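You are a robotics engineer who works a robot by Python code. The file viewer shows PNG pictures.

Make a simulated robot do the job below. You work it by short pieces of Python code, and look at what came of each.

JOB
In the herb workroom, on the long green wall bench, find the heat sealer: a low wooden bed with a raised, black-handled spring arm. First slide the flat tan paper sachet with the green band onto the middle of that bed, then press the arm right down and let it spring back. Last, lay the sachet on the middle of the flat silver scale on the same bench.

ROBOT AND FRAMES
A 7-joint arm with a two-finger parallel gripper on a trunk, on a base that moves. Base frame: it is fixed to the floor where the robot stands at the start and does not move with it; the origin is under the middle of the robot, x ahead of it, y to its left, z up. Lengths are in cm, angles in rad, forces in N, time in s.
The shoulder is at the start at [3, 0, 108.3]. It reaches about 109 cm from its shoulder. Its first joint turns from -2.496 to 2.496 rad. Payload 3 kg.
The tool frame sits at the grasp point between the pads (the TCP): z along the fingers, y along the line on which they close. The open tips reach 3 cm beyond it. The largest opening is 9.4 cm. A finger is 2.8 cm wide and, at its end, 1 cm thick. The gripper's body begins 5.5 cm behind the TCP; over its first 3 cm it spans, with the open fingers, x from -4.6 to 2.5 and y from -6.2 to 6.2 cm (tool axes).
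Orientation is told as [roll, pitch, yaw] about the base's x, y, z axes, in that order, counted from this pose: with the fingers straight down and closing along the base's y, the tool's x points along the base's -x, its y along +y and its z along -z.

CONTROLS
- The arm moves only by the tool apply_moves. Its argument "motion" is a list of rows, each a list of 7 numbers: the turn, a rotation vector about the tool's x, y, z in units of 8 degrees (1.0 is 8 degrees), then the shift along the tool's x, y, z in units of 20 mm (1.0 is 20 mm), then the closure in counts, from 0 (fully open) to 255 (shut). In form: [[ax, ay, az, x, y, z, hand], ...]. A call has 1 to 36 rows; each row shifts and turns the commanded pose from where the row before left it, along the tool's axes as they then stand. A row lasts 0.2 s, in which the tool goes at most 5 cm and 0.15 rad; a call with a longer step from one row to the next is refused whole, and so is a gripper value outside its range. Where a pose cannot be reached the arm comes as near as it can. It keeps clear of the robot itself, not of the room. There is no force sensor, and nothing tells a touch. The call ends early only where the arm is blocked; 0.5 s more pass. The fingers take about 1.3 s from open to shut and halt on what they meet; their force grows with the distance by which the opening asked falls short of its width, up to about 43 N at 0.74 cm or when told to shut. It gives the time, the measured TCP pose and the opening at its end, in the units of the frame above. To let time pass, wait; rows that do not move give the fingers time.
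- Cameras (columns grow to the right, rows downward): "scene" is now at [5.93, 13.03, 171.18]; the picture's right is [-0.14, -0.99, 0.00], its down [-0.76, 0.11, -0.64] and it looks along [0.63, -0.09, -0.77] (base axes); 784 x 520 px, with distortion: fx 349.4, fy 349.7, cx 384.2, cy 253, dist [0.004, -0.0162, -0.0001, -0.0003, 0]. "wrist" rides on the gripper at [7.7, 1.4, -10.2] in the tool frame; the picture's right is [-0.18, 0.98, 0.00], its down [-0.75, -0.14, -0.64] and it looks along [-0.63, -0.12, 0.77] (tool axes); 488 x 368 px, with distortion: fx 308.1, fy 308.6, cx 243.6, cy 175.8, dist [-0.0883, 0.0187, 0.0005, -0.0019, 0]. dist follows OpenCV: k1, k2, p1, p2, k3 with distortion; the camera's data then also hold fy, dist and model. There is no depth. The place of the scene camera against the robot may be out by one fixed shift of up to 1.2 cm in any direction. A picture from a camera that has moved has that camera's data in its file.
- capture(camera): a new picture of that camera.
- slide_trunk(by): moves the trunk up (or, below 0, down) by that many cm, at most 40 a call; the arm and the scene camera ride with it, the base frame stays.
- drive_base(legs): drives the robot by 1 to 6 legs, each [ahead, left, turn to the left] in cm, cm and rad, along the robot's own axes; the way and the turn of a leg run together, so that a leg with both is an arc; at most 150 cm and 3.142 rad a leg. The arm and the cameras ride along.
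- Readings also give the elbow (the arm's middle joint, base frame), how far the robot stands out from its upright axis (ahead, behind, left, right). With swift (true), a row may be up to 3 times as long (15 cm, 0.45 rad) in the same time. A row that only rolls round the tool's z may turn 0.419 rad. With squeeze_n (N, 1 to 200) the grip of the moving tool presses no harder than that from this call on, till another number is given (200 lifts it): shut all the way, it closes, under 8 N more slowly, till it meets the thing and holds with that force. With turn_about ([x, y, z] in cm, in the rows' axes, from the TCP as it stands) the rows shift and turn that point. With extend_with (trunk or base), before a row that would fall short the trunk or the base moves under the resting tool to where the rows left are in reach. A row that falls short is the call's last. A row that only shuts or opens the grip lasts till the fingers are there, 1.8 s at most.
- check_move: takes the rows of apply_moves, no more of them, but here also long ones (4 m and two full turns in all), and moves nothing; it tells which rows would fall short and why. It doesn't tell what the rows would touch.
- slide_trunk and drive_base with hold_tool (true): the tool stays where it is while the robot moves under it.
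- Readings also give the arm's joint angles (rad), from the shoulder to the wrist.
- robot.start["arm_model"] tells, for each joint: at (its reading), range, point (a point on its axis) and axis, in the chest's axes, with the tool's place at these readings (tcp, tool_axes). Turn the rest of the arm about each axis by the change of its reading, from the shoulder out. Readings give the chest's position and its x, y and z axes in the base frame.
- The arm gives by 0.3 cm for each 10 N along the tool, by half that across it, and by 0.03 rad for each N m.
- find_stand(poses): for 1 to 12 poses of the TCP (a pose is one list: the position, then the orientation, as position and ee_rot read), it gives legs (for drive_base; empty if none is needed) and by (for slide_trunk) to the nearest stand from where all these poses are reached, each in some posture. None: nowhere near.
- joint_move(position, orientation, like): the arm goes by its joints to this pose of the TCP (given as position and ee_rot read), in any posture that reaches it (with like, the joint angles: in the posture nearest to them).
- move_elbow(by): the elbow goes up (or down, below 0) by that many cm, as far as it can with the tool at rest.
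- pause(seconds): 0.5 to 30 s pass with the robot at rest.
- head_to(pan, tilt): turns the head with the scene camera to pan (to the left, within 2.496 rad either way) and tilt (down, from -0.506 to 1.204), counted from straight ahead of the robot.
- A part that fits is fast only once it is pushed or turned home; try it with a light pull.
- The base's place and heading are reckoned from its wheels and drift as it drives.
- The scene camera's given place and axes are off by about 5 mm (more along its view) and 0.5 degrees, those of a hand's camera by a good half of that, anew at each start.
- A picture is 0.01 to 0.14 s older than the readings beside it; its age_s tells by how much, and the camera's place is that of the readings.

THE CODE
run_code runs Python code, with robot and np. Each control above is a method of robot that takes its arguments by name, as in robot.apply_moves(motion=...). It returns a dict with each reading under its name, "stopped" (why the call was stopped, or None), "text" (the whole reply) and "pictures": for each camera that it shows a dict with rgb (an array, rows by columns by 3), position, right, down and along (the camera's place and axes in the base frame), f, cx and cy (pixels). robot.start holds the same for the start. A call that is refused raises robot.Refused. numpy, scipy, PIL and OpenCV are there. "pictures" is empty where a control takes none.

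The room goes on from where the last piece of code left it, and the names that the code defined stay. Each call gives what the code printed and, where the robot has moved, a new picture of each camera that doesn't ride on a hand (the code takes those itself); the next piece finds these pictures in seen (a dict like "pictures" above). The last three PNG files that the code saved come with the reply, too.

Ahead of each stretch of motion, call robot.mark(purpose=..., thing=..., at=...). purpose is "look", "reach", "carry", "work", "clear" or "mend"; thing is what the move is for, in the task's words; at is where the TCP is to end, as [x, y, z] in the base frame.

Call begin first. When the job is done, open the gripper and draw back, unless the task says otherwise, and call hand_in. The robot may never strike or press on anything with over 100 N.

Request:
begin()

```text
The code runs in /workdir/runs/start0.
clock: 0.0
position: [50.13, 16.55, 132.99]
ee_rot: [-0.003, 0.001, 0.001]
finger_gap: 9.38
joint angles: [-0.288, 0.134, -0.031, 0.271, 0.059, 0.55, 0.318]
elbow: [28.37, 9.05, 160.66]
trunk travel left (down, up): [-17.5, 21.5]
robot x, y, heading: [0.08, -0.3, -0.002]
stands out: [56.6, 26.5, 23.5, 23.5]
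chest position: [0.2, 0.14, 116.73]
chest axes: [[1.0, 0.0, -0.002], [0.0, 1.0, -0.0015], [0.002, 0.0015, 1.0]]
head pan, tilt: [-0.143, 0.878]
at 0 s; pictures: scene
```

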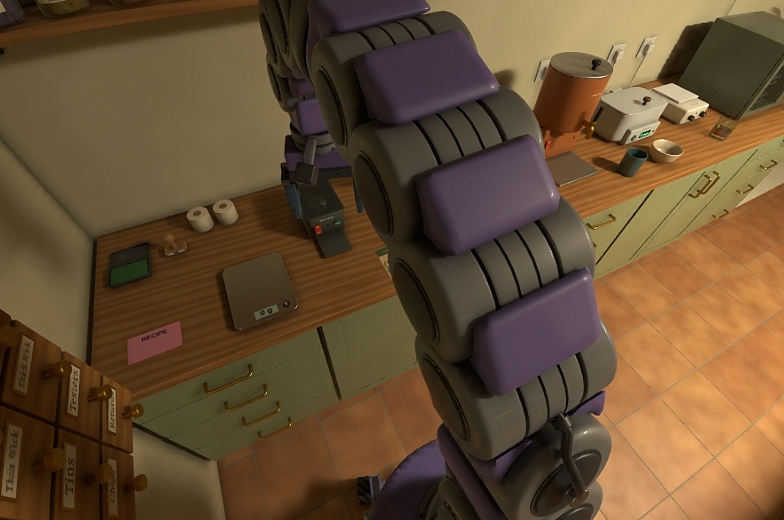

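```python
import numpy as np
from PIL import Image
s=robot.start
for k,v in s.items():
    if k not in('pictures','text'): print(k,v)
print({k:v for k,v in s['pictures']['scene'].items() if k!='rgb'})
r=robot.capture(camera='wrist')
print(r['text'])
p=r['pictures']['wrist']
print({k:v for k,v in p.items() if k!='rgb'})
Image.fromarray(p['rgb']).resize((976,736),Image.LANCZOS).save('w0.png')
Image.fromarray(s['pictures']['scene']['rgb']).resize((1568,1040),Image.LANCZOS).save('s0.png')
```

```text
stopped None
clock 0.0
position [50.13, 16.55, 132.99]
ee_rot [-0.003, 0.001, 0.001]
finger_gap 9.38
joint angles [-0.288, 0.134, -0.031, 0.271, 0.059, 0.55, 0.318]
elbow [28.37, 9.05, 160.66]
trunk travel left (down, up) [-17.5, 21.5]
robot x, y, heading [0.08, -0.3, -0.002]
stands out [56.6, 26.5, 23.5, 23.5]
chest position [0.2, 0.14, 116.73]
chest axes [[1.0, 0.0, -0.002], [0.0, 1.0, -0.0015], [0.002, 0.0015, 1.0]]
head pan, tilt [-0.143, 0.878]
arm_model {'at': [-0.2878, 0.13509, -0.03211, 0.2707, 0.05952, 0.55048, 0.3173], 'range': [[-2.46091, 2.46091], [-0.41888, 0.64577], [-0.62832, 0.62832], [-0.29671, 0.64577], [-2.86234, 2.86234], [-0.68068, 0.68068], [-3.00197, 3.00197]], 'point': [[2.78, -0.16, -8.41], [5.36, 0.58, 13.43], [10.43, 2.3, 25.97], [28.05, 9.1, 43.89], [34.51, 11.23, 44.46], [49.46, 16.16, 36.1], [49.47, 16.17, 30.1]], 'axis': [[0.002, 0.0015, -1.0], [-0.8518, 2.8765, 0.0026], [1.7638, 0.523, -0.7845], [-1.2301, 3.799, -0.2329], [0.9465, 0.3116, 0.0837], [-0.9384, 2.8495, 0.0034], [0.0028, 0.0021, -1.0]], 'slides': [False, False, False, False, False, False, False], 'tcp': [49.51, 16.2, 16.6], 'tool_axes': [[-1.0, -0.0008, -0.0028], [-0.0008, 1.0, 0.0021], [0.0028, 0.0021, -1.0]]}
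{'position': array([  5.93,  13.03, 171.18]), 'right': array([-0.142 , -0.9899,  0.0018]), 'down': array([-0.763 ,  0.1083, -0.6372]), 'along': array([ 0.6306, -0.0918, -0.7707]), 'f': 349.4, 'cx': 384.2, 'cy': 253.0, 'fy': 349.7, 'dist': array([ 0.004 , -0.0162, -0.0001, -0.0003,  0.    ]), 'model': 'radial', 'age_s': 0.092}
taken
{'position': array([ 42.32,  18.06, 143.13]), 'right': array([ 0.1828,  0.9832, -0.0018]), 'down': array([ 0.7535, -0.1389,  0.6426]), 'along': array([ 0.6315, -0.1188, -0.7663]), 'f': 308.1, 'cx': 243.6, 'cy': 175.8, 'fy': 308.6, 'dist': array([-0.0883,  0.0187,  0.0005, -0.0019,  0.    ]), 'model': 'radial', 'age_s': 0.099}
at 0 s; pictures: w0.png, s0.png
```

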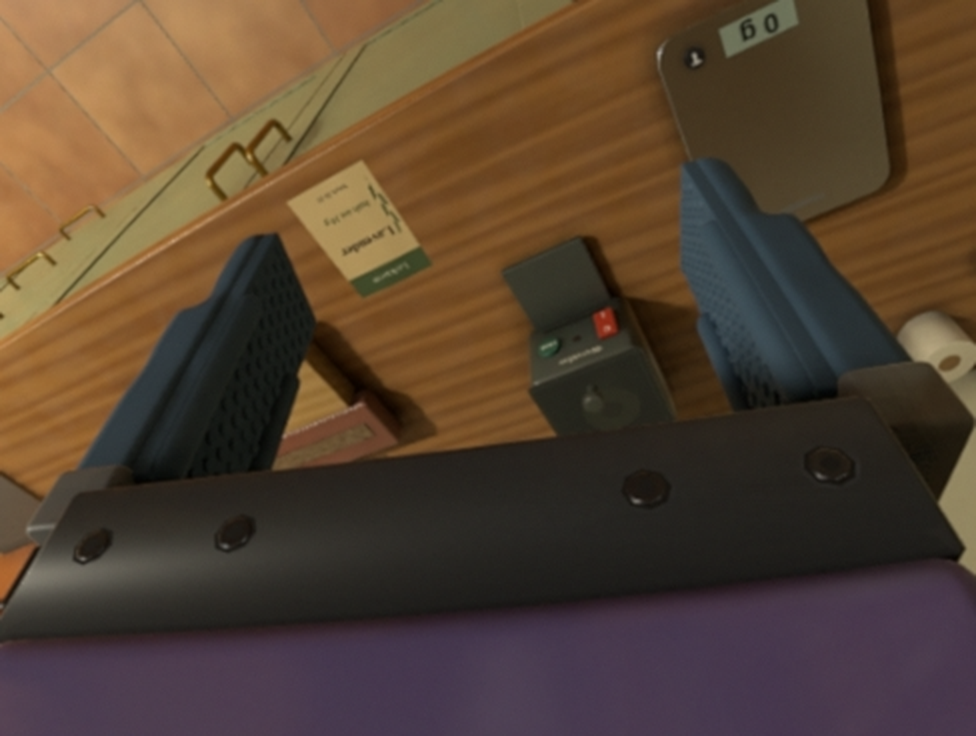

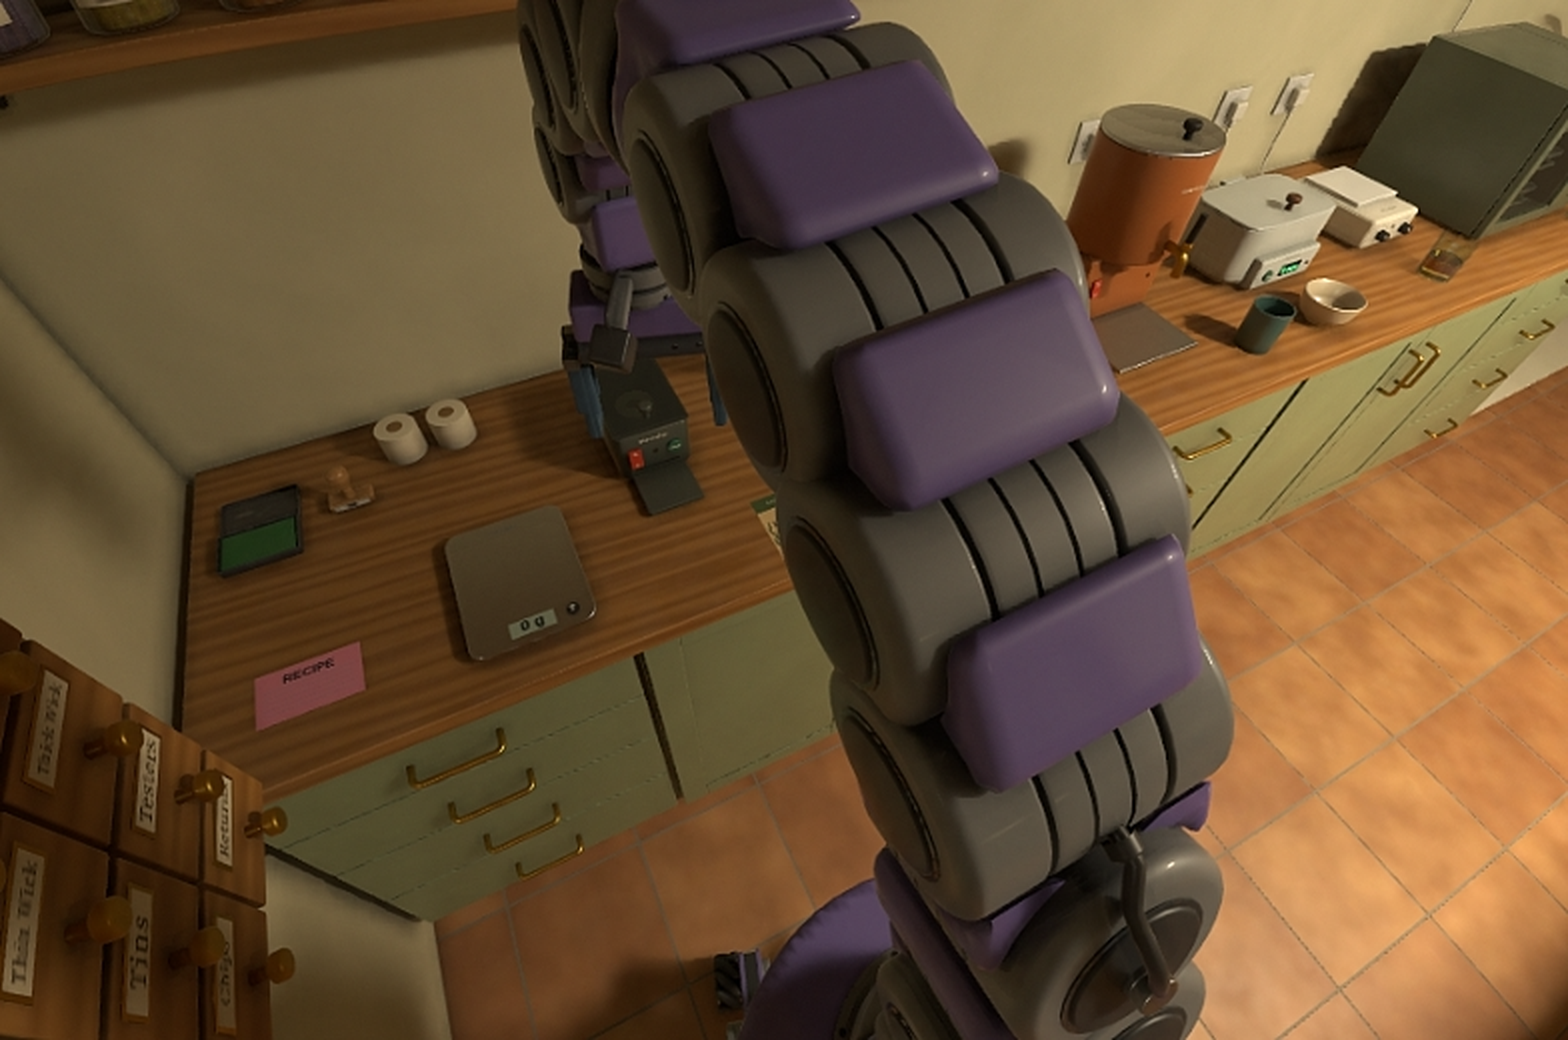

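```python
import cv2
from scipy.spatial.transform import Rotation as Rot
def K(p): return np.array([[p['f'],0,p['cx']],[0,p.get('fy',p['f']),p['cy']],[0,0,1]])
def Rc(p): return np.array([p['right'],p['down'],p['along']]).T
def ray(p,u,v):
    x=cv2.undistortPointsIter(np.array([[[u,v]]],float),K(p),np.array(p['dist'],float),None,None,(3,100,1e-9))[0,0]
    d=Rc(p)@np.array([x[0],x[1],1]); return np.array(p['position'],float),d/np.linalg.norm(d)
def onz(p,u,v,z):
    o,d=ray(p,u,v); return o+d*(z-o[2])/d[2]
def proj(p,X):
    X=np.atleast_2d(np.array(X,float)); c=(X-p['position'])@Rc(p)
    return cv2.projectPoints(c,np.zeros(3),np.zeros(3),K(p),np.array(p['dist'],float))[0][:,0]
def tri(*obs):
    A=np.zeros((3,3));b=np.zeros(3);rs=[]
    for p,u,v in obs:
        o,d=ray(p,u,v);M=np.eye(3)-np.outer(d,d);A+=M;b+=M@o;rs.append((o,M))
    X=np.linalg.solve(A,b); return X,[round(float(np.linalg.norm(M@(X-o))),2) for o,M in rs]
def crop(p,x0,y0,x1,y1,sc,name,gain=1.0):
    im=Image.fromarray(np.clip(p['rgb'].astype(float)*gain,0,255).astype('uint8')).crop((x0,y0,x1,y1)).resize(((x1-x0)*sc,(y1-y0)*sc),Image.BICUBIC)
    a=np.array(im)
    st=10 if sc>=6 else 20
    for x in range((x0//st+1)*st,x1,st):
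        X=int((x-x0+.5)*sc); cv2.line(a,(X,0),(X,8),(255,255,0),1); cv2.putText(a,str(x),(X-12,20),0,0.35,(255,255,0),1)
    for y in range((y0//st+1)*st,y1,st):
        Y=int((y-y0+.5)*sc); cv2.line(a,(0,Y),(8,Y),(255,255,0),1); cv2.putText(a,str(y),(10,Y+4),0,0.35,(255,255,0),1)
    Image.fromarray(a).save(name)
np.set_printoptions(precision=2,suppress=True)
S0=s['pictures']['scene'];W0=p
crop(S0,210,170,410,340,6,'a.png',1.4)
crop(W0,130,60,330,240,6,'b.png',1.4)
crop(W0,300,0,488,200,6,'c.png',1.4)
```

```text
at 0 s; pictures: a.png, b.png, c.png
```

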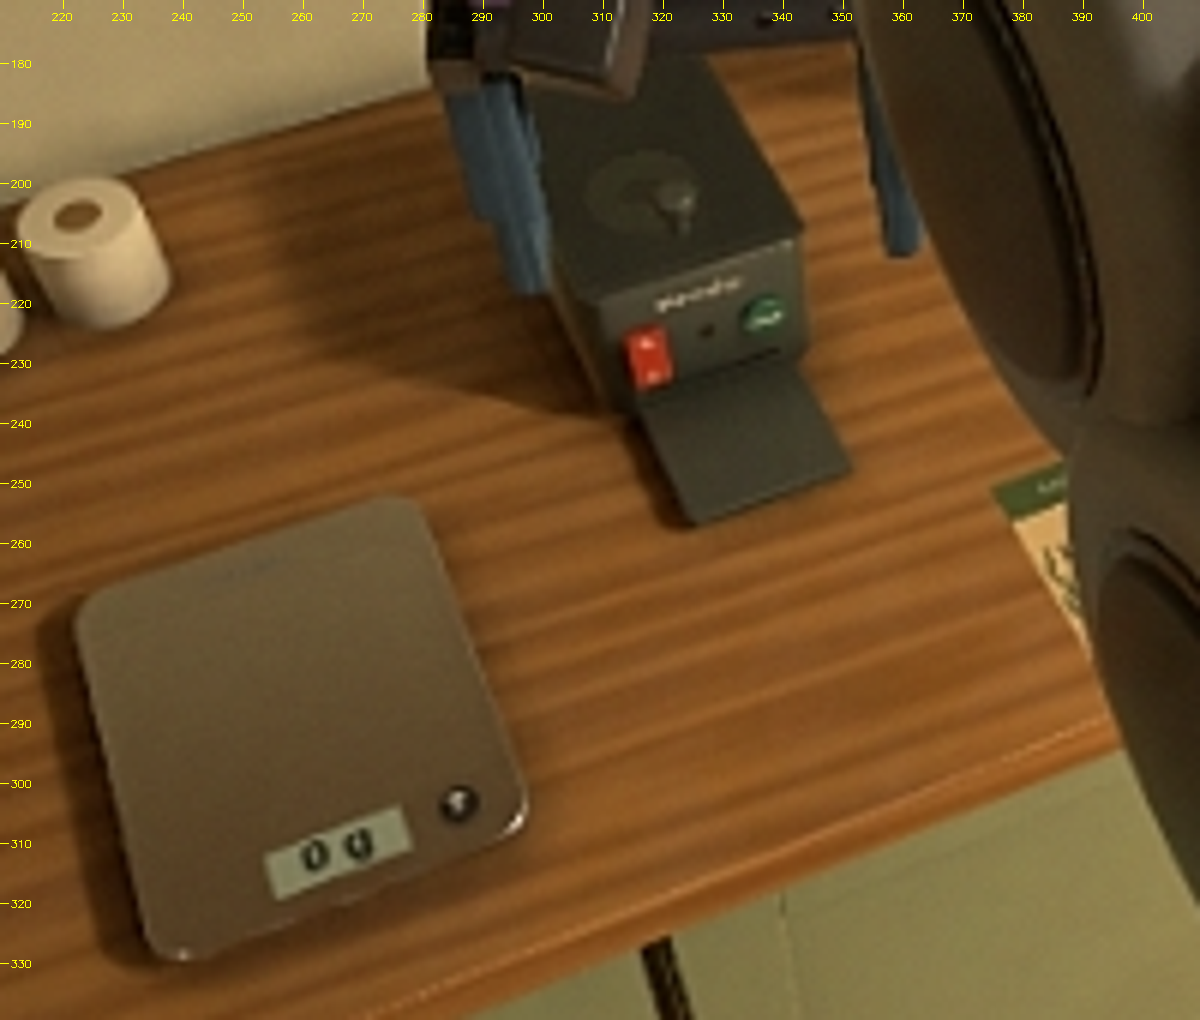

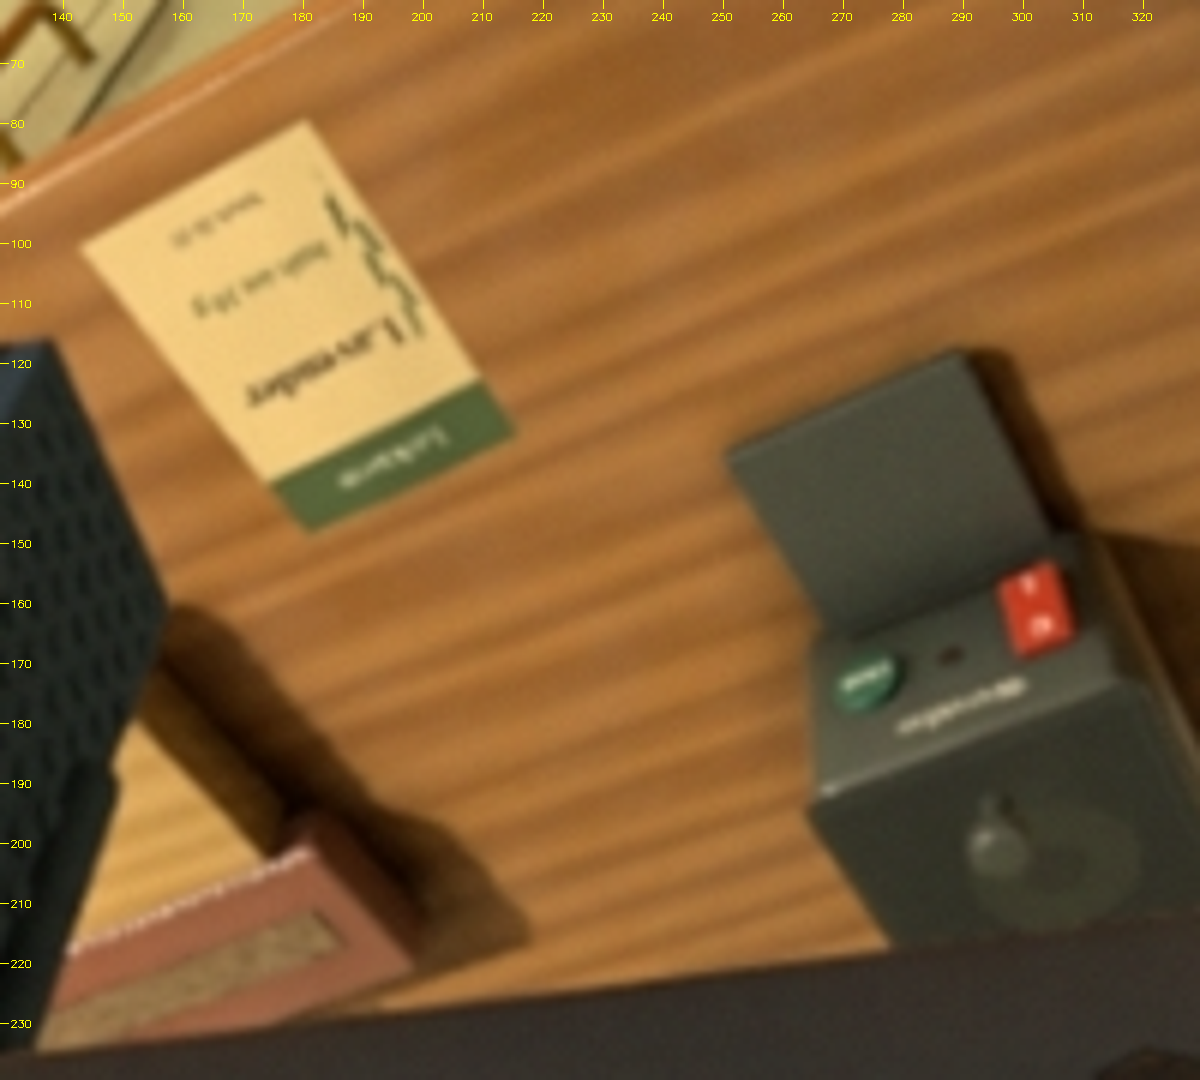

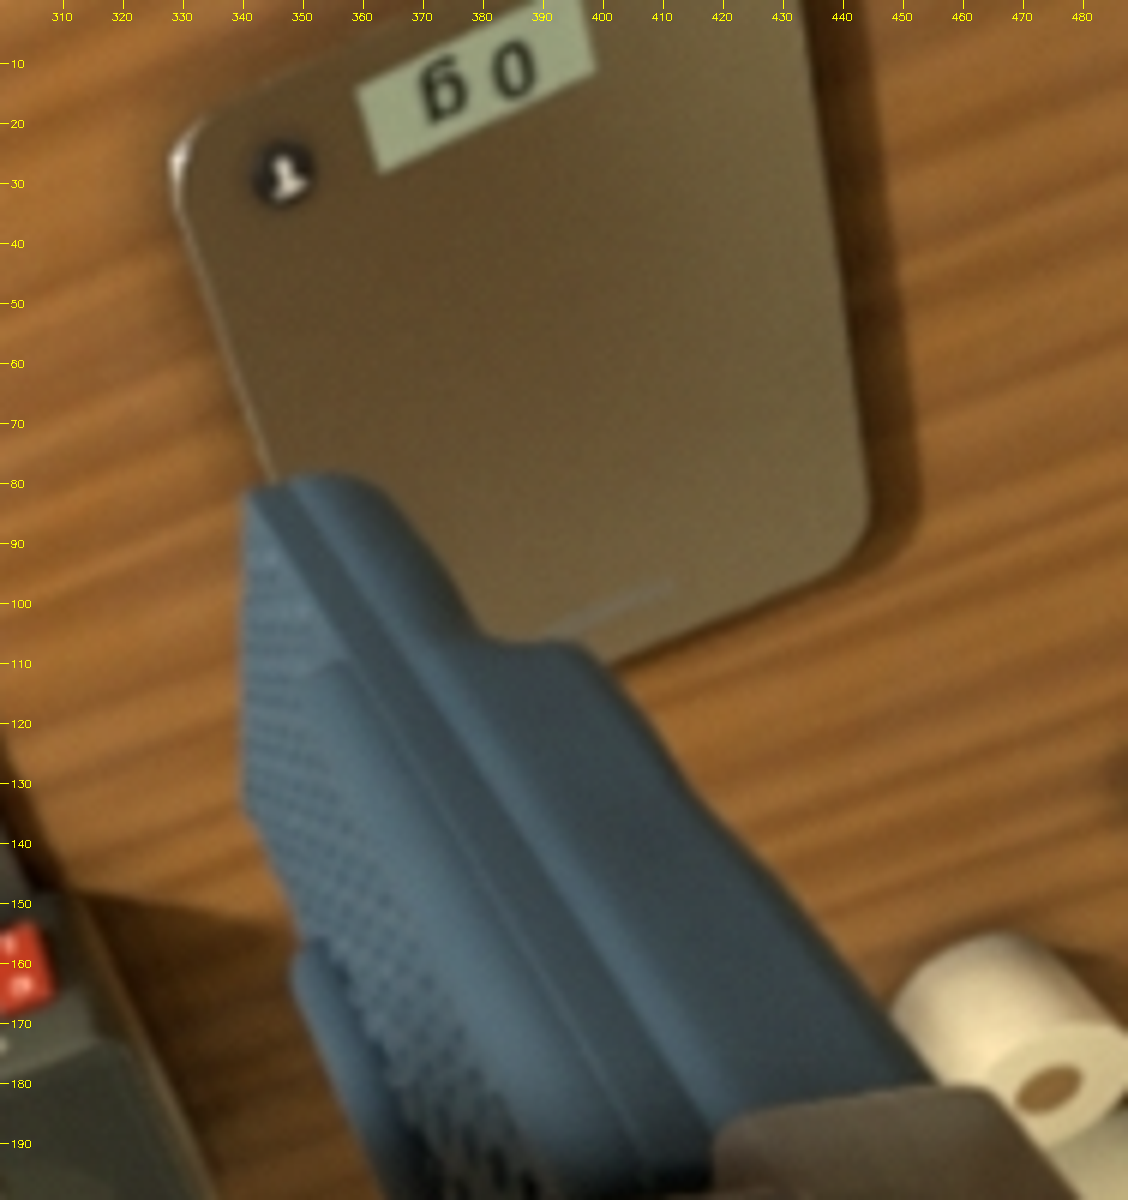

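```python
pairs={'sach':((374.6,250.5),(215.7,131.5)),'sachband':((378.2,256.5),(209.7,122.7)),'trayL':((325,257),(289.5,117.5)),'trayR':((351.7,247.3),(250.3,135.5)),
'btn':((286,303.5),(346.8,28.5)),'d1':((276.3,303.7),(362.7,28.5)),'d2':((278.3,311.2),(358.7,14.2)),'d3':((253.5,311.6),(399,11.2)),'red':((317.7,229),(302.2,160.7)),'roll':((222.5,205.3),(474.2,181))}
for k,(a,b) in pairs.items(): print(k,*tri((S0,*a),(W0,*b)))
```

```text
sach [74.09  6.17 89.43] [0.14, 0.14]
sachband [72.37  5.29 88.51] [0.12, 0.12]
trayL [72.93 21.18 90.42] [0.15, 0.15]
trayR [76.01 12.98 89.87] [0.13, 0.13]
btn [57.73 31.8  91.44] [0.11, 0.11]
d1 [58.17 34.4  91.23] [0.13, 0.13]
d2 [55.96 33.81 90.95] [0.1, 0.1]
d3 [56.23 39.91 91.78] [0.07, 0.07]
red [80.38 22.51 94.88] [0.14, 0.14]
roll [ 70.21  41.24 116.29] [0.08, 0.08]
at 0 s; pictures: none, as the robot has not moved
```

```python
z=89
for n,(u,v) in {'sach1':(142.7,100.5),'sach2':(180.7,79),'sach3':(215.7,131.5),'sach4':(181.5,148.3),'edge1':(130,94.5),'edge2':(183,60),'edge3':(0,172),'edge4':(280,3),'bedcorner':(157,166)}.items(): print(n,onz(W0,u,v,z))
for n,(u,v) in {'e1':(273,338),'e2':(394,289),'e3':(140,392),'e4':(600,198),'e5':(770,128),'back1':(98,237),'back2':(280,185),'back3':(650,82),'sc1':(220,268),'sc2':(279,251),'sc3':(299,307),'sc4':(235,332)}.items(): print(n,onz(S0,u,v,z))
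for n,(u,v) in {'floor1':(218,460),'floor2':(415,366),'floor3':(600,277),'cab':(134,420),'wheel':(360,490)}.items(): print(n,onz(S0,u,v,0))
for zz in (92,95,98,102): print(zz,onz(W0,181.5,200.5,zz),onz(W0,198.5,221,zz),onz(W0,152,179.5,zz))
```

```text
sach1 [64.82 -5.97 89.  ]
sach2 [62.11  2.57 89.  ]
sach3 [74.25  6.21 89.  ]
sach4 [76.97 -2.   89.  ]
edge1 [63.16 -7.9  89.  ]
edge2 [58.8   4.04 89.  ]
edge3 [ 75.2  -47.23  89.  ]
edge4 [52.74 21.95 89.  ]
bedcorner [80.58 -8.94 89.  ]
e1 [49.44 35.16 89.  ]
e2 [59.79  2.38 89.  ]
e3 [40.02 64.74 89.  ]
e4 [ 87.33 -75.53  89.  ]
e5 [ 121.2  -180.16   89.  ]
back1 [92.47 92.38 89.  ]
back2 [110.17  36.16  89.  ]
back3 [ 168.01 -150.31   89.  ]
sc1 [74.29 51.9  89.  ]
sc2 [78.48 35.03 89.  ]
sc3 [57.67 28.74 89.  ]
sc4 [52.51 44.92 89.  ]
floor1 [42.44 79.22  0.  ]
floor2 [ 71.07 -12.23   0.  ]
floor3 [ 109.12 -133.58    0.  ]
cab [ 64.09 119.88   0.  ]
wheel [23.34 20.18  0.  ]
92 [89.2  -5.47 92.  ] [96.78 -3.52 92.  ] [81.84 -9.9  92.  ]
95 [86.45 -4.09 95.  ] [93.58 -2.25 95.  ] [79.52 -8.26 95.  ]
98 [83.7  -2.71 98.  ] [90.39 -0.99 98.  ] [77.2  -6.62 98.  ]
102 [ 80.04  -0.86 102.  ] [ 86.13   0.7  102.  ] [ 74.11  -4.43 102.  ]
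at 0 s; pictures: none, as the robot has not moved
```

```python
R0=np.diag([-1.,1,-1])
def Rof(e): return Rot.from_euler('xyz',e).as_matrix()@R0
def eof(R): return Rot.from_matrix(R@R0).as_euler('xyz')
cur={'p':np.array(s['position'],float),'R':Rof(s['ee_rot']),'g':0}
last=s
def rows_from(poses,p0=None,Rs=None):
    p0=cur['p'] if p0 is None else p0; Rs=cur['R'] if Rs is None else Rs
    rows=[]
    for P,R,g in poses:
        rv=Rot.from_matrix(Rs.T@R).as_rotvec()/np.radians(8); sh=Rs.T@(P-p0)/2
        rows.append([*map(float,rv),*map(float,sh),float(g)]); p0,Rs=P,R
    return rows
def seg(p0,Ra,g0,p1,Rb,g1,step=3.5,astep=0.11,n=None,ease=True):
    p0=np.array(p0,float);p1=np.array(p1,float)
    rv=Rot.from_matrix(Ra.T@Rb).as_rotvec()
    if n is None: n=max(1,int(np.ceil(max(np.linalg.norm(p1-p0)/step,np.linalg.norm(rv)/astep))))
    out=[]
    for i in range(1,n+1):
        t=i/n
        if ease: t=0.5*t+0.5*(3*t*t-2*t**3)
        out.append((p0+(p1-p0)*t,Ra@Rot.from_rotvec(rv*t).as_matrix(),g0+(g1-g0)*t))
    return out
def path(*wps):
    p,R,g=cur['p'],cur['R'],cur['g'];out=[]
    for w in wps:
        p1=p if w.get('p') is None else np.array(w['p'],float); R1=R if w.get('R') is None else w['R']; g1=w.get('g',g)
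        out+=seg(p,R,g,p1,R1,g1,**{k:w[k] for k in('step','astep','n','ease') if k in w}); p,R,g=p1,R1,g1
    return out
def show(r):
    print({k:r.get(k) for k in('stopped','clock','position','ee_rot','finger_gap','joint angles','elbow','robot x, y, heading','trunk travel left (down, up)')})
def go(poses,**kw):
    global last
    r=robot.apply_moves(motion=rows_from(poses),**kw); last=r; show(r)
    cur['p'],cur['R'],cur['g']=poses[-1]
    print('err',np.array(r['position'])-cur['p'],Rot.from_matrix(Rof(r['ee_rot'])@cur['R'].T).as_rotvec().round(3).tolist())
    return r
def chk(poses):
    r=robot.check_move(motion=rows_from(poses)); print(r['text']); return r
for P in ([69.5,0.2,92,0,0,0.31],[85,-22,97,0,0,0.31],[90,-25,105,0,0,0.31],[65.7,40,95,0,0,0.31]):
    print(P,robot.find_stand(poses=[P])['text'])
    chk([(np.array(P[:3],float),Rof(P[3:]),0)])
```

```text
[69.5, 0.2, 92, 0, 0, 0.31] legs: []
by: 0.0
every row is in reach
[85, -22, 97, 0, 0, 0.31] legs: [[15.0, 0.0, 0.0]]
by: 0.0
would fall short: row 1 (row 1: joint 6 at its end (1 is at the shoulder); short by 18.2 cm and 0.087 rad; no clear posture reaches the last pose from here; it does with the base 20.0 cm ahead and 0.0 to the left; it does with the tool turned by [-0.244, -0.471, 0.0] rad about the base axes; with extend_with the robot looks for a place from which the rows are in reach)
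[90, -25, 105, 0, 0, 0.31] legs: [[22.5, 0.0, 0.0]]
by: 0.0
would fall short: row 1 (row 1: joint 6 at its end (1 is at the shoulder); short by 26.7 cm and 0.14 rad; no clear posture reaches the last pose from here; it does with the base 20.0 cm ahead and 0.0 to the left; with extend_with the robot looks for a place from which the rows are in reach)
[65.7, 40, 95, 0, 0, 0.31] legs: [[7.5, 0.0, 0.0]]
by: 0.0
would fall short: row 1 (row 1: the arm can't take that pose from this posture; short by 1.6 cm and 0.017 rad; no clear posture reaches the last pose from here; it does with the base 10.0 cm ahead and 0.0 to the left; it does with the tool turned by [0.244, 0.087, 0.0] rad about the base axes; with extend_with the robot looks for a place from which the rows are in reach)
at 0 s; pictures: scene
```

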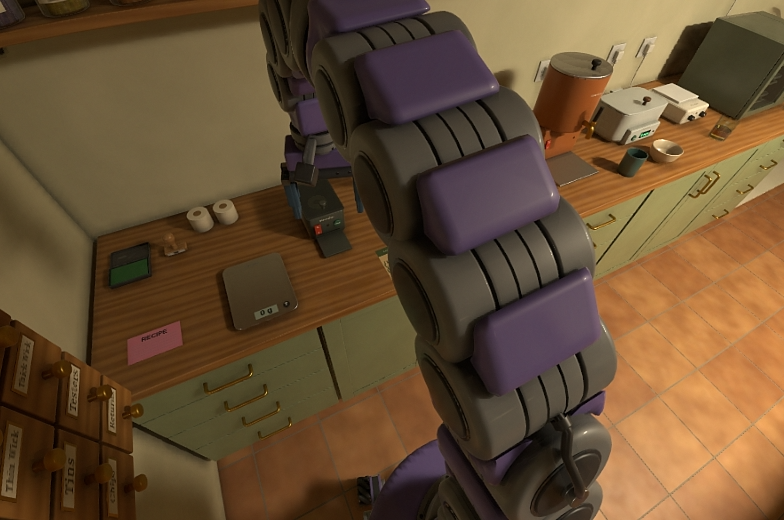

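```python
P=[60,-12,124]
poses=path({'p':P,'R':Rof([0,-0.2,0.3])})
c=chk(poses)
if 'every row' in c['text']:
    robot.mark(purpose='look',thing='heat sealer and sachet',at=P)
    go(poses)
    W1=robot.capture(camera='wrist')['pictures']['wrist']
    crop(W1,0,0,488,368,2,'a.png',1.2)
```

```text
every row is in reach
{'stopped': None, 'clock': 3.1, 'position': [59.66, -11.86, 123.85], 'ee_rot': [0.004, -0.199, 0.297], 'finger_gap': 9.38, 'joint angles': [-0.014, 0.175, 0.208, 0.295, -0.271, 0.41, -0.463], 'elbow': [33.49, -10.27, 154.8], 'robot x, y, heading': [0.08, -0.3, -0.002], 'trunk travel left (down, up)': [-17.5, 21.5]}
err [-0.34  0.14 -0.15] [0.003, 0.002, -0.002]
at 3 s; pictures: scene, a.png
```

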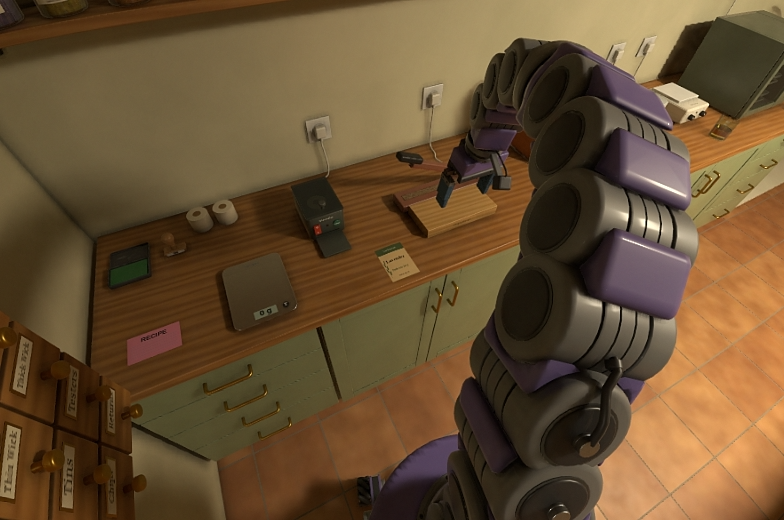

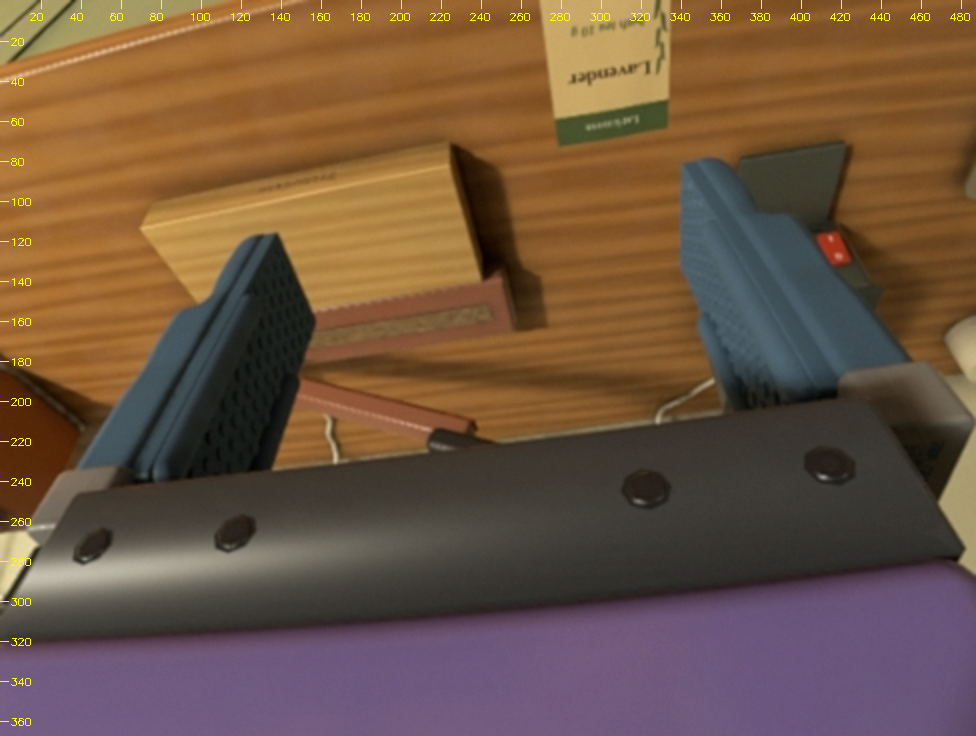

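```python
S1=seen['scene']
crop(S1,365,135,525,295,7,'a.png',1.3)
crop(W1,50,50,290,240,5,'b.png',1.2)
crop(W1,250,0,440,150,6,'c.png',1.2)
```

```text
at 3 s; pictures: a.png, b.png, c.png
```

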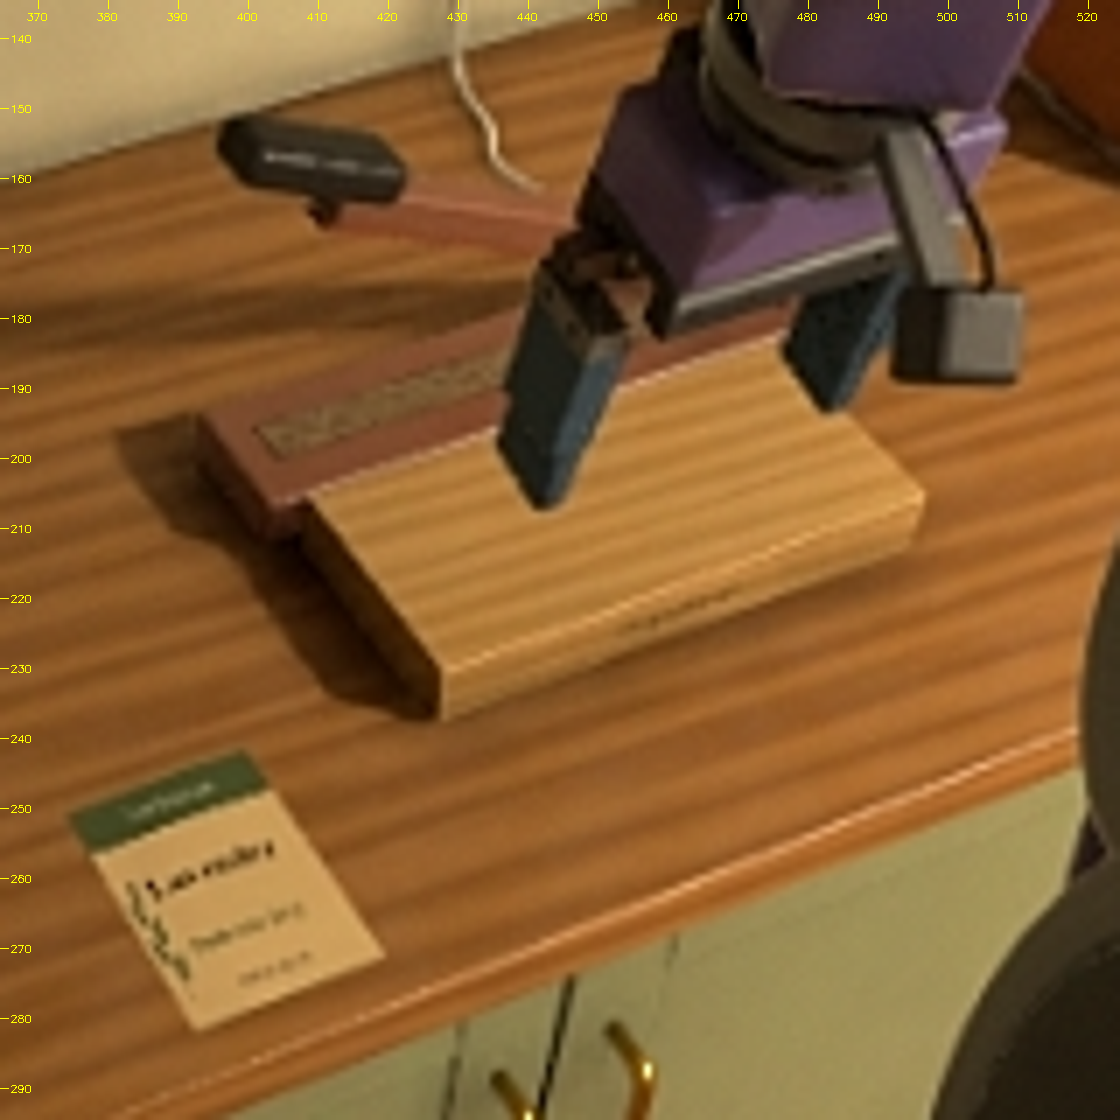

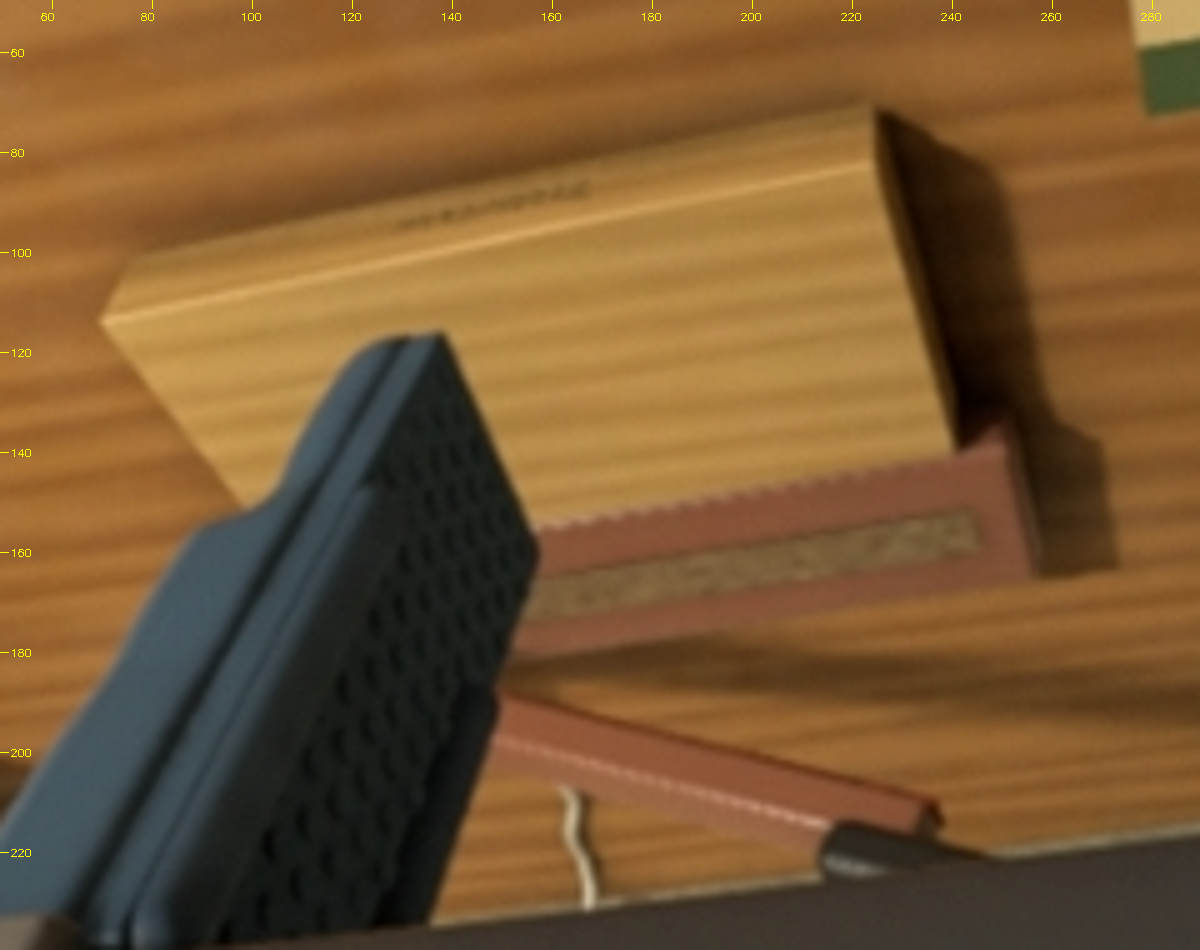

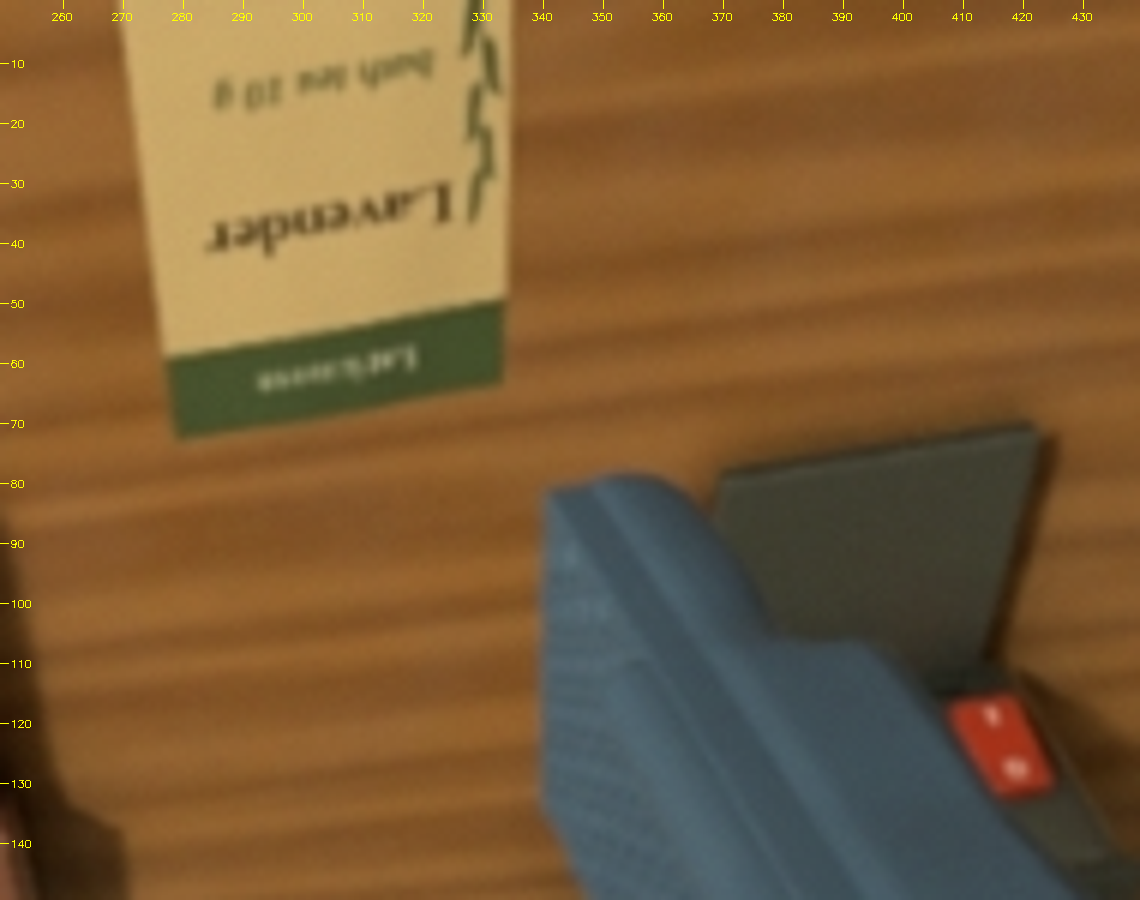

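```python
th=0.32
def B(X):
    X=np.array(X,float); return np.array([X[0]*np.cos(th)+X[1]*np.sin(th),-X[0]*np.sin(th)+X[1]*np.cos(th),X[2]])
def Wd(b): return np.array([b[0]*np.cos(th)-b[1]*np.sin(th),b[0]*np.sin(th)+b[1]*np.cos(th),b[2]])
obs={'sachFL':[(W0,215.7,131.5),(W1,333.5,63),(S1,374.3,250.7)],
'sachFR':[(W0,181.5,148.3),(W1,278.7,72.7),(S1,399.5,241.5)],
'bandL':[(W0,209.7,122.7),(W1,334,49.3),(S1,377.8,256.3)],
'bandR':[(W0,174,140),(W1,276.7,59),(S1,403,247.3)],
'sachNL':[(W0,180.7,79),(S1,392.8,281.8)],
'sachNR':[(W0,142.7,100.5),(S1,419.8,271)],
'trayL':[(W0,289.5,117.5),(W1,422,70),(S1,325,257)],
'trayR':[(W0,250.3,135.5),(W1,369.5,77.8),(S1,351.7,247.3)],
'redFL':[(W0,181.5,200.5),(W1,250.5,138.5),(S1,403.7,206.5)],
'redBL':[(W0,198.5,221),(W1,257.3,165),(S1,392.8,193.7)],
'stripFL':[(W0,182.5,210.5),(W1,244,150.7),(S1,405,200)],
'stripBL':[(W0,187.3,216.5),(W1,246,159.7),(S1,401.3,195.3)],
'bedNL':[(W1,224.7,81.3),(S1,427.7,230.5)],
'bedNLb':[(W1,224.5,70.5),(S1,427.7,237.5)],
'bedNR':[(W1,69.5,114),(S1,496.7,204.7)],
'bedFL':[(W1,240.7,139.8),(S1,408.3,205.5),(W0,173.5,203.5)],
'armtip':[(W1,236.3,209),(S1,411,167)],
}
for k,o in obs.items():
    X,e=tri(*o); print(k,X,B(X),e,end='  ')
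    w=[x for x in o if x[0] is not S1]
    if len(w)>1: X,e=tri(*w); print('| wrist',B(X),e,end='')
    print()
```

```text
sachFL [74.57  6.03 88.73] [ 72.68 -17.74  88.73] [0.17, 0.02, 0.16]  | wrist [ 72.76 -17.69  88.49] [0.07, 0.07]
sachFR [77.5  -2.36 88.37] [ 72.83 -26.62  88.37] [0.14, 0.03, 0.16]  | wrist [ 72.9  -26.61  88.15] [0.04, 0.04]
bandL [72.27  5.3  88.74] [ 70.26 -17.7   88.74] [0.17, 0.01, 0.17]  | wrist [ 70.36 -17.64  88.49] [0.04, 0.04]
bandR [75.07 -3.15 88.38] [ 70.27 -26.6   88.38] [0.04, 0.03, 0.06]  | wrist [ 70.26 -26.62  88.33] [0.02, 0.02]
sachNL [62.31  2.31 88.76] [ 59.87 -17.41  88.76] [0.2, 0.2]  
sachNR [65.04 -6.23 88.71] [ 59.78 -26.37  88.71] [0.13, 0.13]  
trayL [73.6  21.16 89.46] [76.52 -3.07 89.46] [0.26, 0.05, 0.25]  | wrist [76.74 -2.87 89.04] [0.04, 0.04]
trayR [76.35 12.86 89.32] [ 76.52 -11.81  89.32] [0.19, 0.14, 0.24]  | wrist [ 76.68 -11.7   88.95] [0.05, 0.05]
redFL [89.48 -5.67 91.83] [ 83.15 -33.53  91.83] [0.13, 0.08, 0.2]  | wrist [ 83.21 -33.5   91.65] [0.0, 0.0]
redBL [96.41 -3.33 92.1 ] [ 90.47 -33.49  92.1 ] [0.2, 0.06, 0.17]  | wrist [ 90.42 -33.53  92.22] [0.12, 0.12]
stripFL [92.72 -6.56 91.81] [ 85.95 -35.39  91.81] [0.17, 0.09, 0.25]  | wrist [ 86.09 -35.32  91.66] [0.02, 0.02]
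stripBL [94.84 -5.84 92.09] [ 88.19 -35.38  92.09] [0.17, 0.05, 0.13]  | wrist [ 88.21 -35.36  92.  ] [0.11, 0.11]
bedNL [ 77.38 -11.17  92.31] [ 69.94 -34.94  92.31] [0.1, 0.1]  
bedNLb [ 77.1  -11.29  89.56] [ 69.63 -34.97  89.56] [0.04, 0.04]  
bedNR [ 83.3  -34.94  94.67] [ 68.08 -59.37  94.67] [0.1, 0.1]  
bedFL [89.52 -7.42 92.24] [ 82.64 -35.21  92.24] [0.08, 0.12, 0.09]  | wrist [ 82.58 -35.24  92.28] [0.06, 0.06]
armtip [ 93.43  -8.22 104.61] [ 86.1  -37.19 104.61] [0.03, 0.03]
at 3 s; pictures: none, as the robot has not moved
```

```python
am=s['arm_model']
AT=np.array(am['at']);PT=np.array(am['point']);AX=np.array(am['axis']);RG=np.array(am['range'])
def fk(q,full=False):
    R=np.eye(3);t=np.zeros(3);pts=[]
    for i in range(7):
        pts.append(R@PT[i]+t)
        Ri=Rot.from_rotvec(AX[i]*(q[i]-AT[i])).as_matrix()
        t=t+R@(PT[i]-Ri@PT[i]);R=R@Ri
    P=R@np.array(am['tcp'])+t;RR=R@np.array(am['tool_axes']).T
    return (P,RR,pts) if full else (P,RR)
CH=np.array(s['chest position']);CA=np.array(s['chest axes']).T
P,R=fk(last['joint angles']);print(CH+CA@P,eof(CA@R))
from scipy.optimize import least_squares
mid=RG.mean(1);half=(RG[:,1]-RG[:,0])/2
def ik(P,R,base,dz,q0,w=0.02):
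    x,y,h=base;Rb=Rot.from_euler('z',h).as_matrix()
    Pl=Rb.T@(np.array(P)-np.array([x,y,CH[2]+dz]));Rl=Rb.T@R
    def f(q):
        p,r=fk(q);return np.r_[(p-Pl),20*Rot.from_matrix(r@Rl.T).as_rotvec(),w*10*((q-mid)/half)**3]
    o=least_squares(f,np.clip(q0,RG[:,0]+1e-3,RG[:,1]-1e-3),bounds=(RG[:,0],RG[:,1]),max_nfev=60)
    return o.x,np.linalg.norm(o.fun[:6])
def Rside(a,yaw=th,sg=1):
    # fingers point along yaw, a below the horizontal; closing in the vertical plane; sg=1: tool y up
    z=np.array([np.cos(yaw)*np.cos(a),np.sin(yaw)*np.cos(a),-np.sin(a)])
    y=sg*np.array([np.cos(yaw)*np.sin(a),np.sin(yaw)*np.sin(a),np.cos(a)])
    return np.array([np.cross(y,z),y,z]).T
d=np.radians
print(B(Rside(d(20))[:,0]),eof(Rside(d(90))),eof(Rside(d(90),sg=-1)))
crop(W1,262,0,345,80,12,'a.png',1.2)
crop(W0,135,72,222,155,12,'b.png',1.1)
```

```text
[ 56.08  -9.86 123.58] [ 0.  -0.2  0.3]
[0. 1. 0.] [ 0.    0.   -1.25] [0.   0.   1.89]
at 3 s; pictures: a.png, b.png
```

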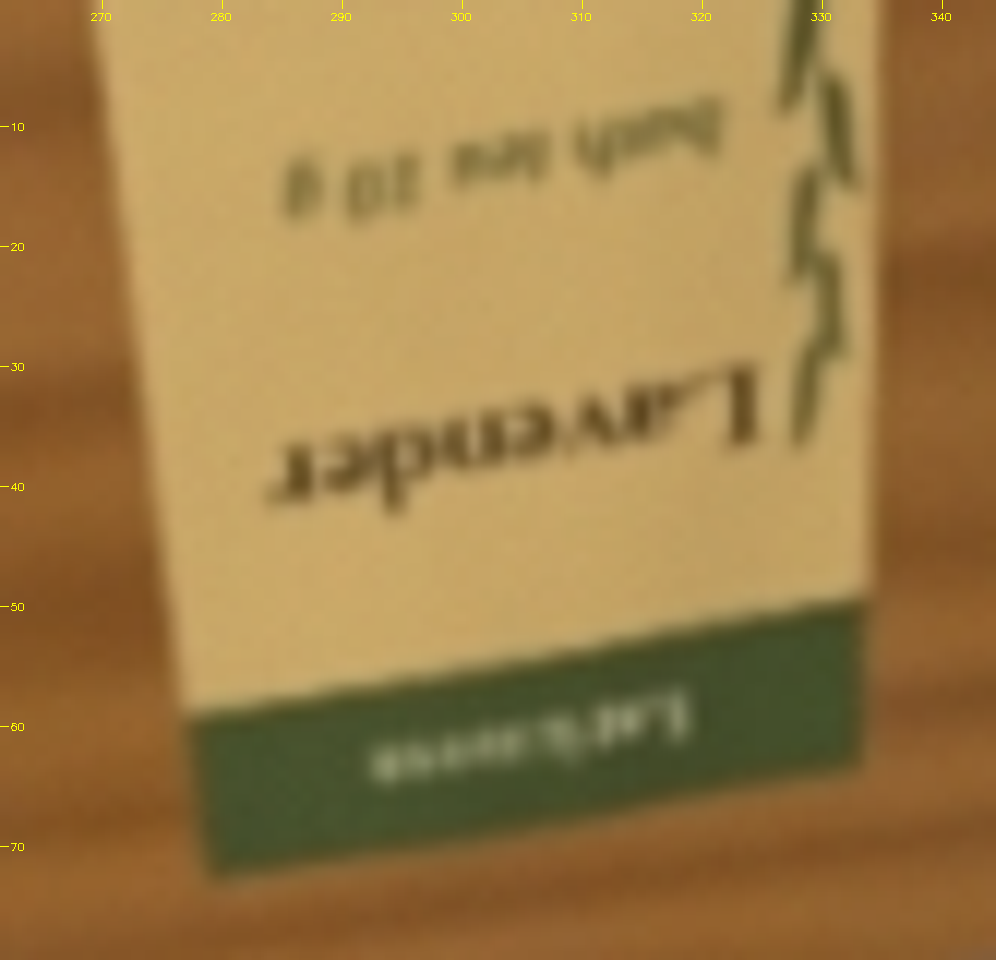

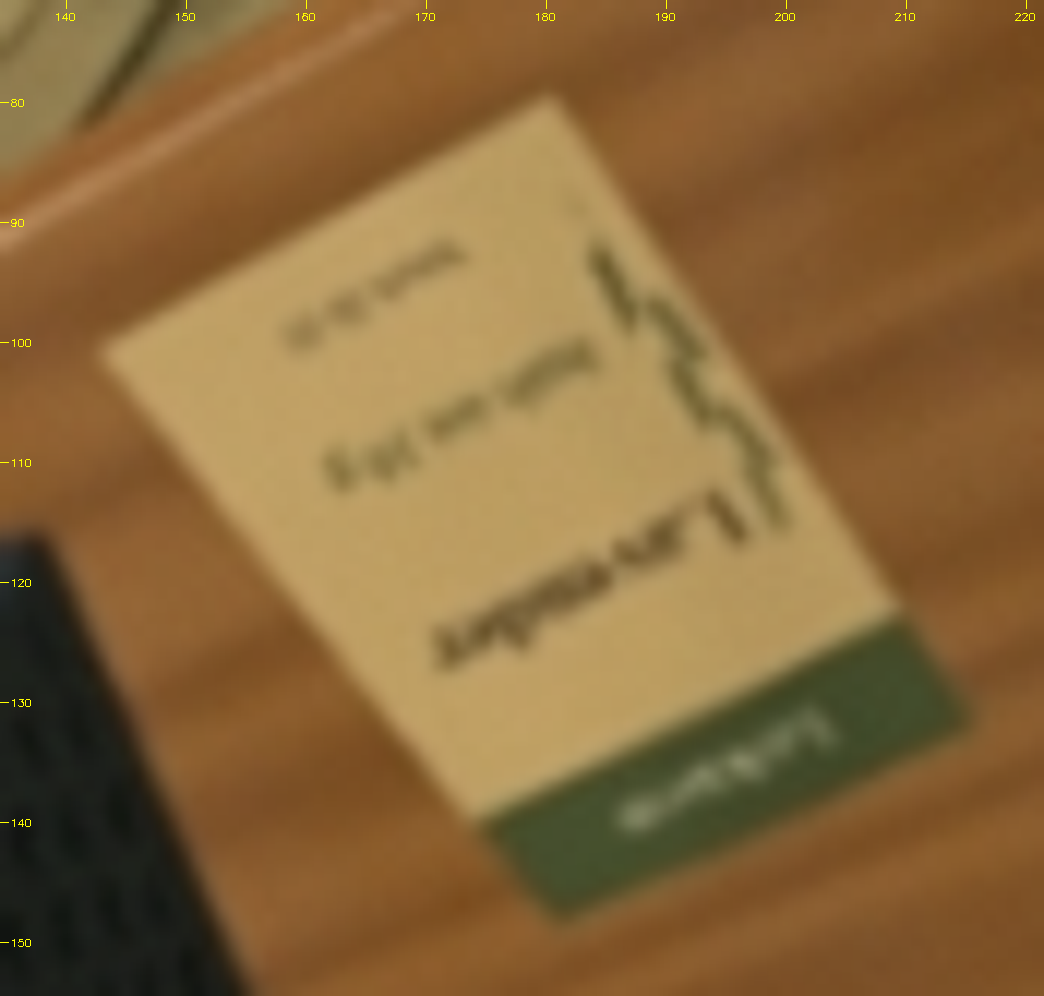

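```python
print(last['text']); print(S1['position'],S0['position'])
P,R,pts=fk(last['joint angles'],True);print(np.array(pts)+CH)
P,R=fk(s['joint angles']);print(CH+CA@P)
```

```text
clock: 3.1
position: [59.66, -11.86, 123.85]
ee_rot: [0.004, -0.199, 0.297]
finger_gap: 9.38
joint angles: [-0.014, 0.175, 0.208, 0.295, -0.271, 0.41, -0.463]
elbow: [33.49, -10.27, 154.8]
joints allow a turn about the tool's z of: [3.665, -2.618]
trunk travel left (down, up): [-17.5, 21.5]
robot x, y, heading: [0.08, -0.3, -0.002]
stands out: [63.4, 26.5, 23.5, 23.5]
chest position: [0.31, 0.04, 116.78]
chest axes: [[1.0, 0.0, -0.0021], [0.0, 1.0, 0.0003], [0.0021, -0.0003, 1.0]]
head pan, tilt: [-0.143, 0.878]
[  5.95  12.73 171.21] [  5.93  13.03 171.18]
[[  2.98  -0.02 108.32]
 [  5.67  -0.02 130.16]
 [ 12.48   0.28 141.97]
 [ 32.46  -9.13 155.76]
 [ 39.13 -10.08 154.67]
 [ 52.37 -11.07 142.78]
 [ 53.5  -10.7  136.9 ]]
[ 49.74  16.34 133.34]
at 3 s; pictures: none, as the robot has not moved
```

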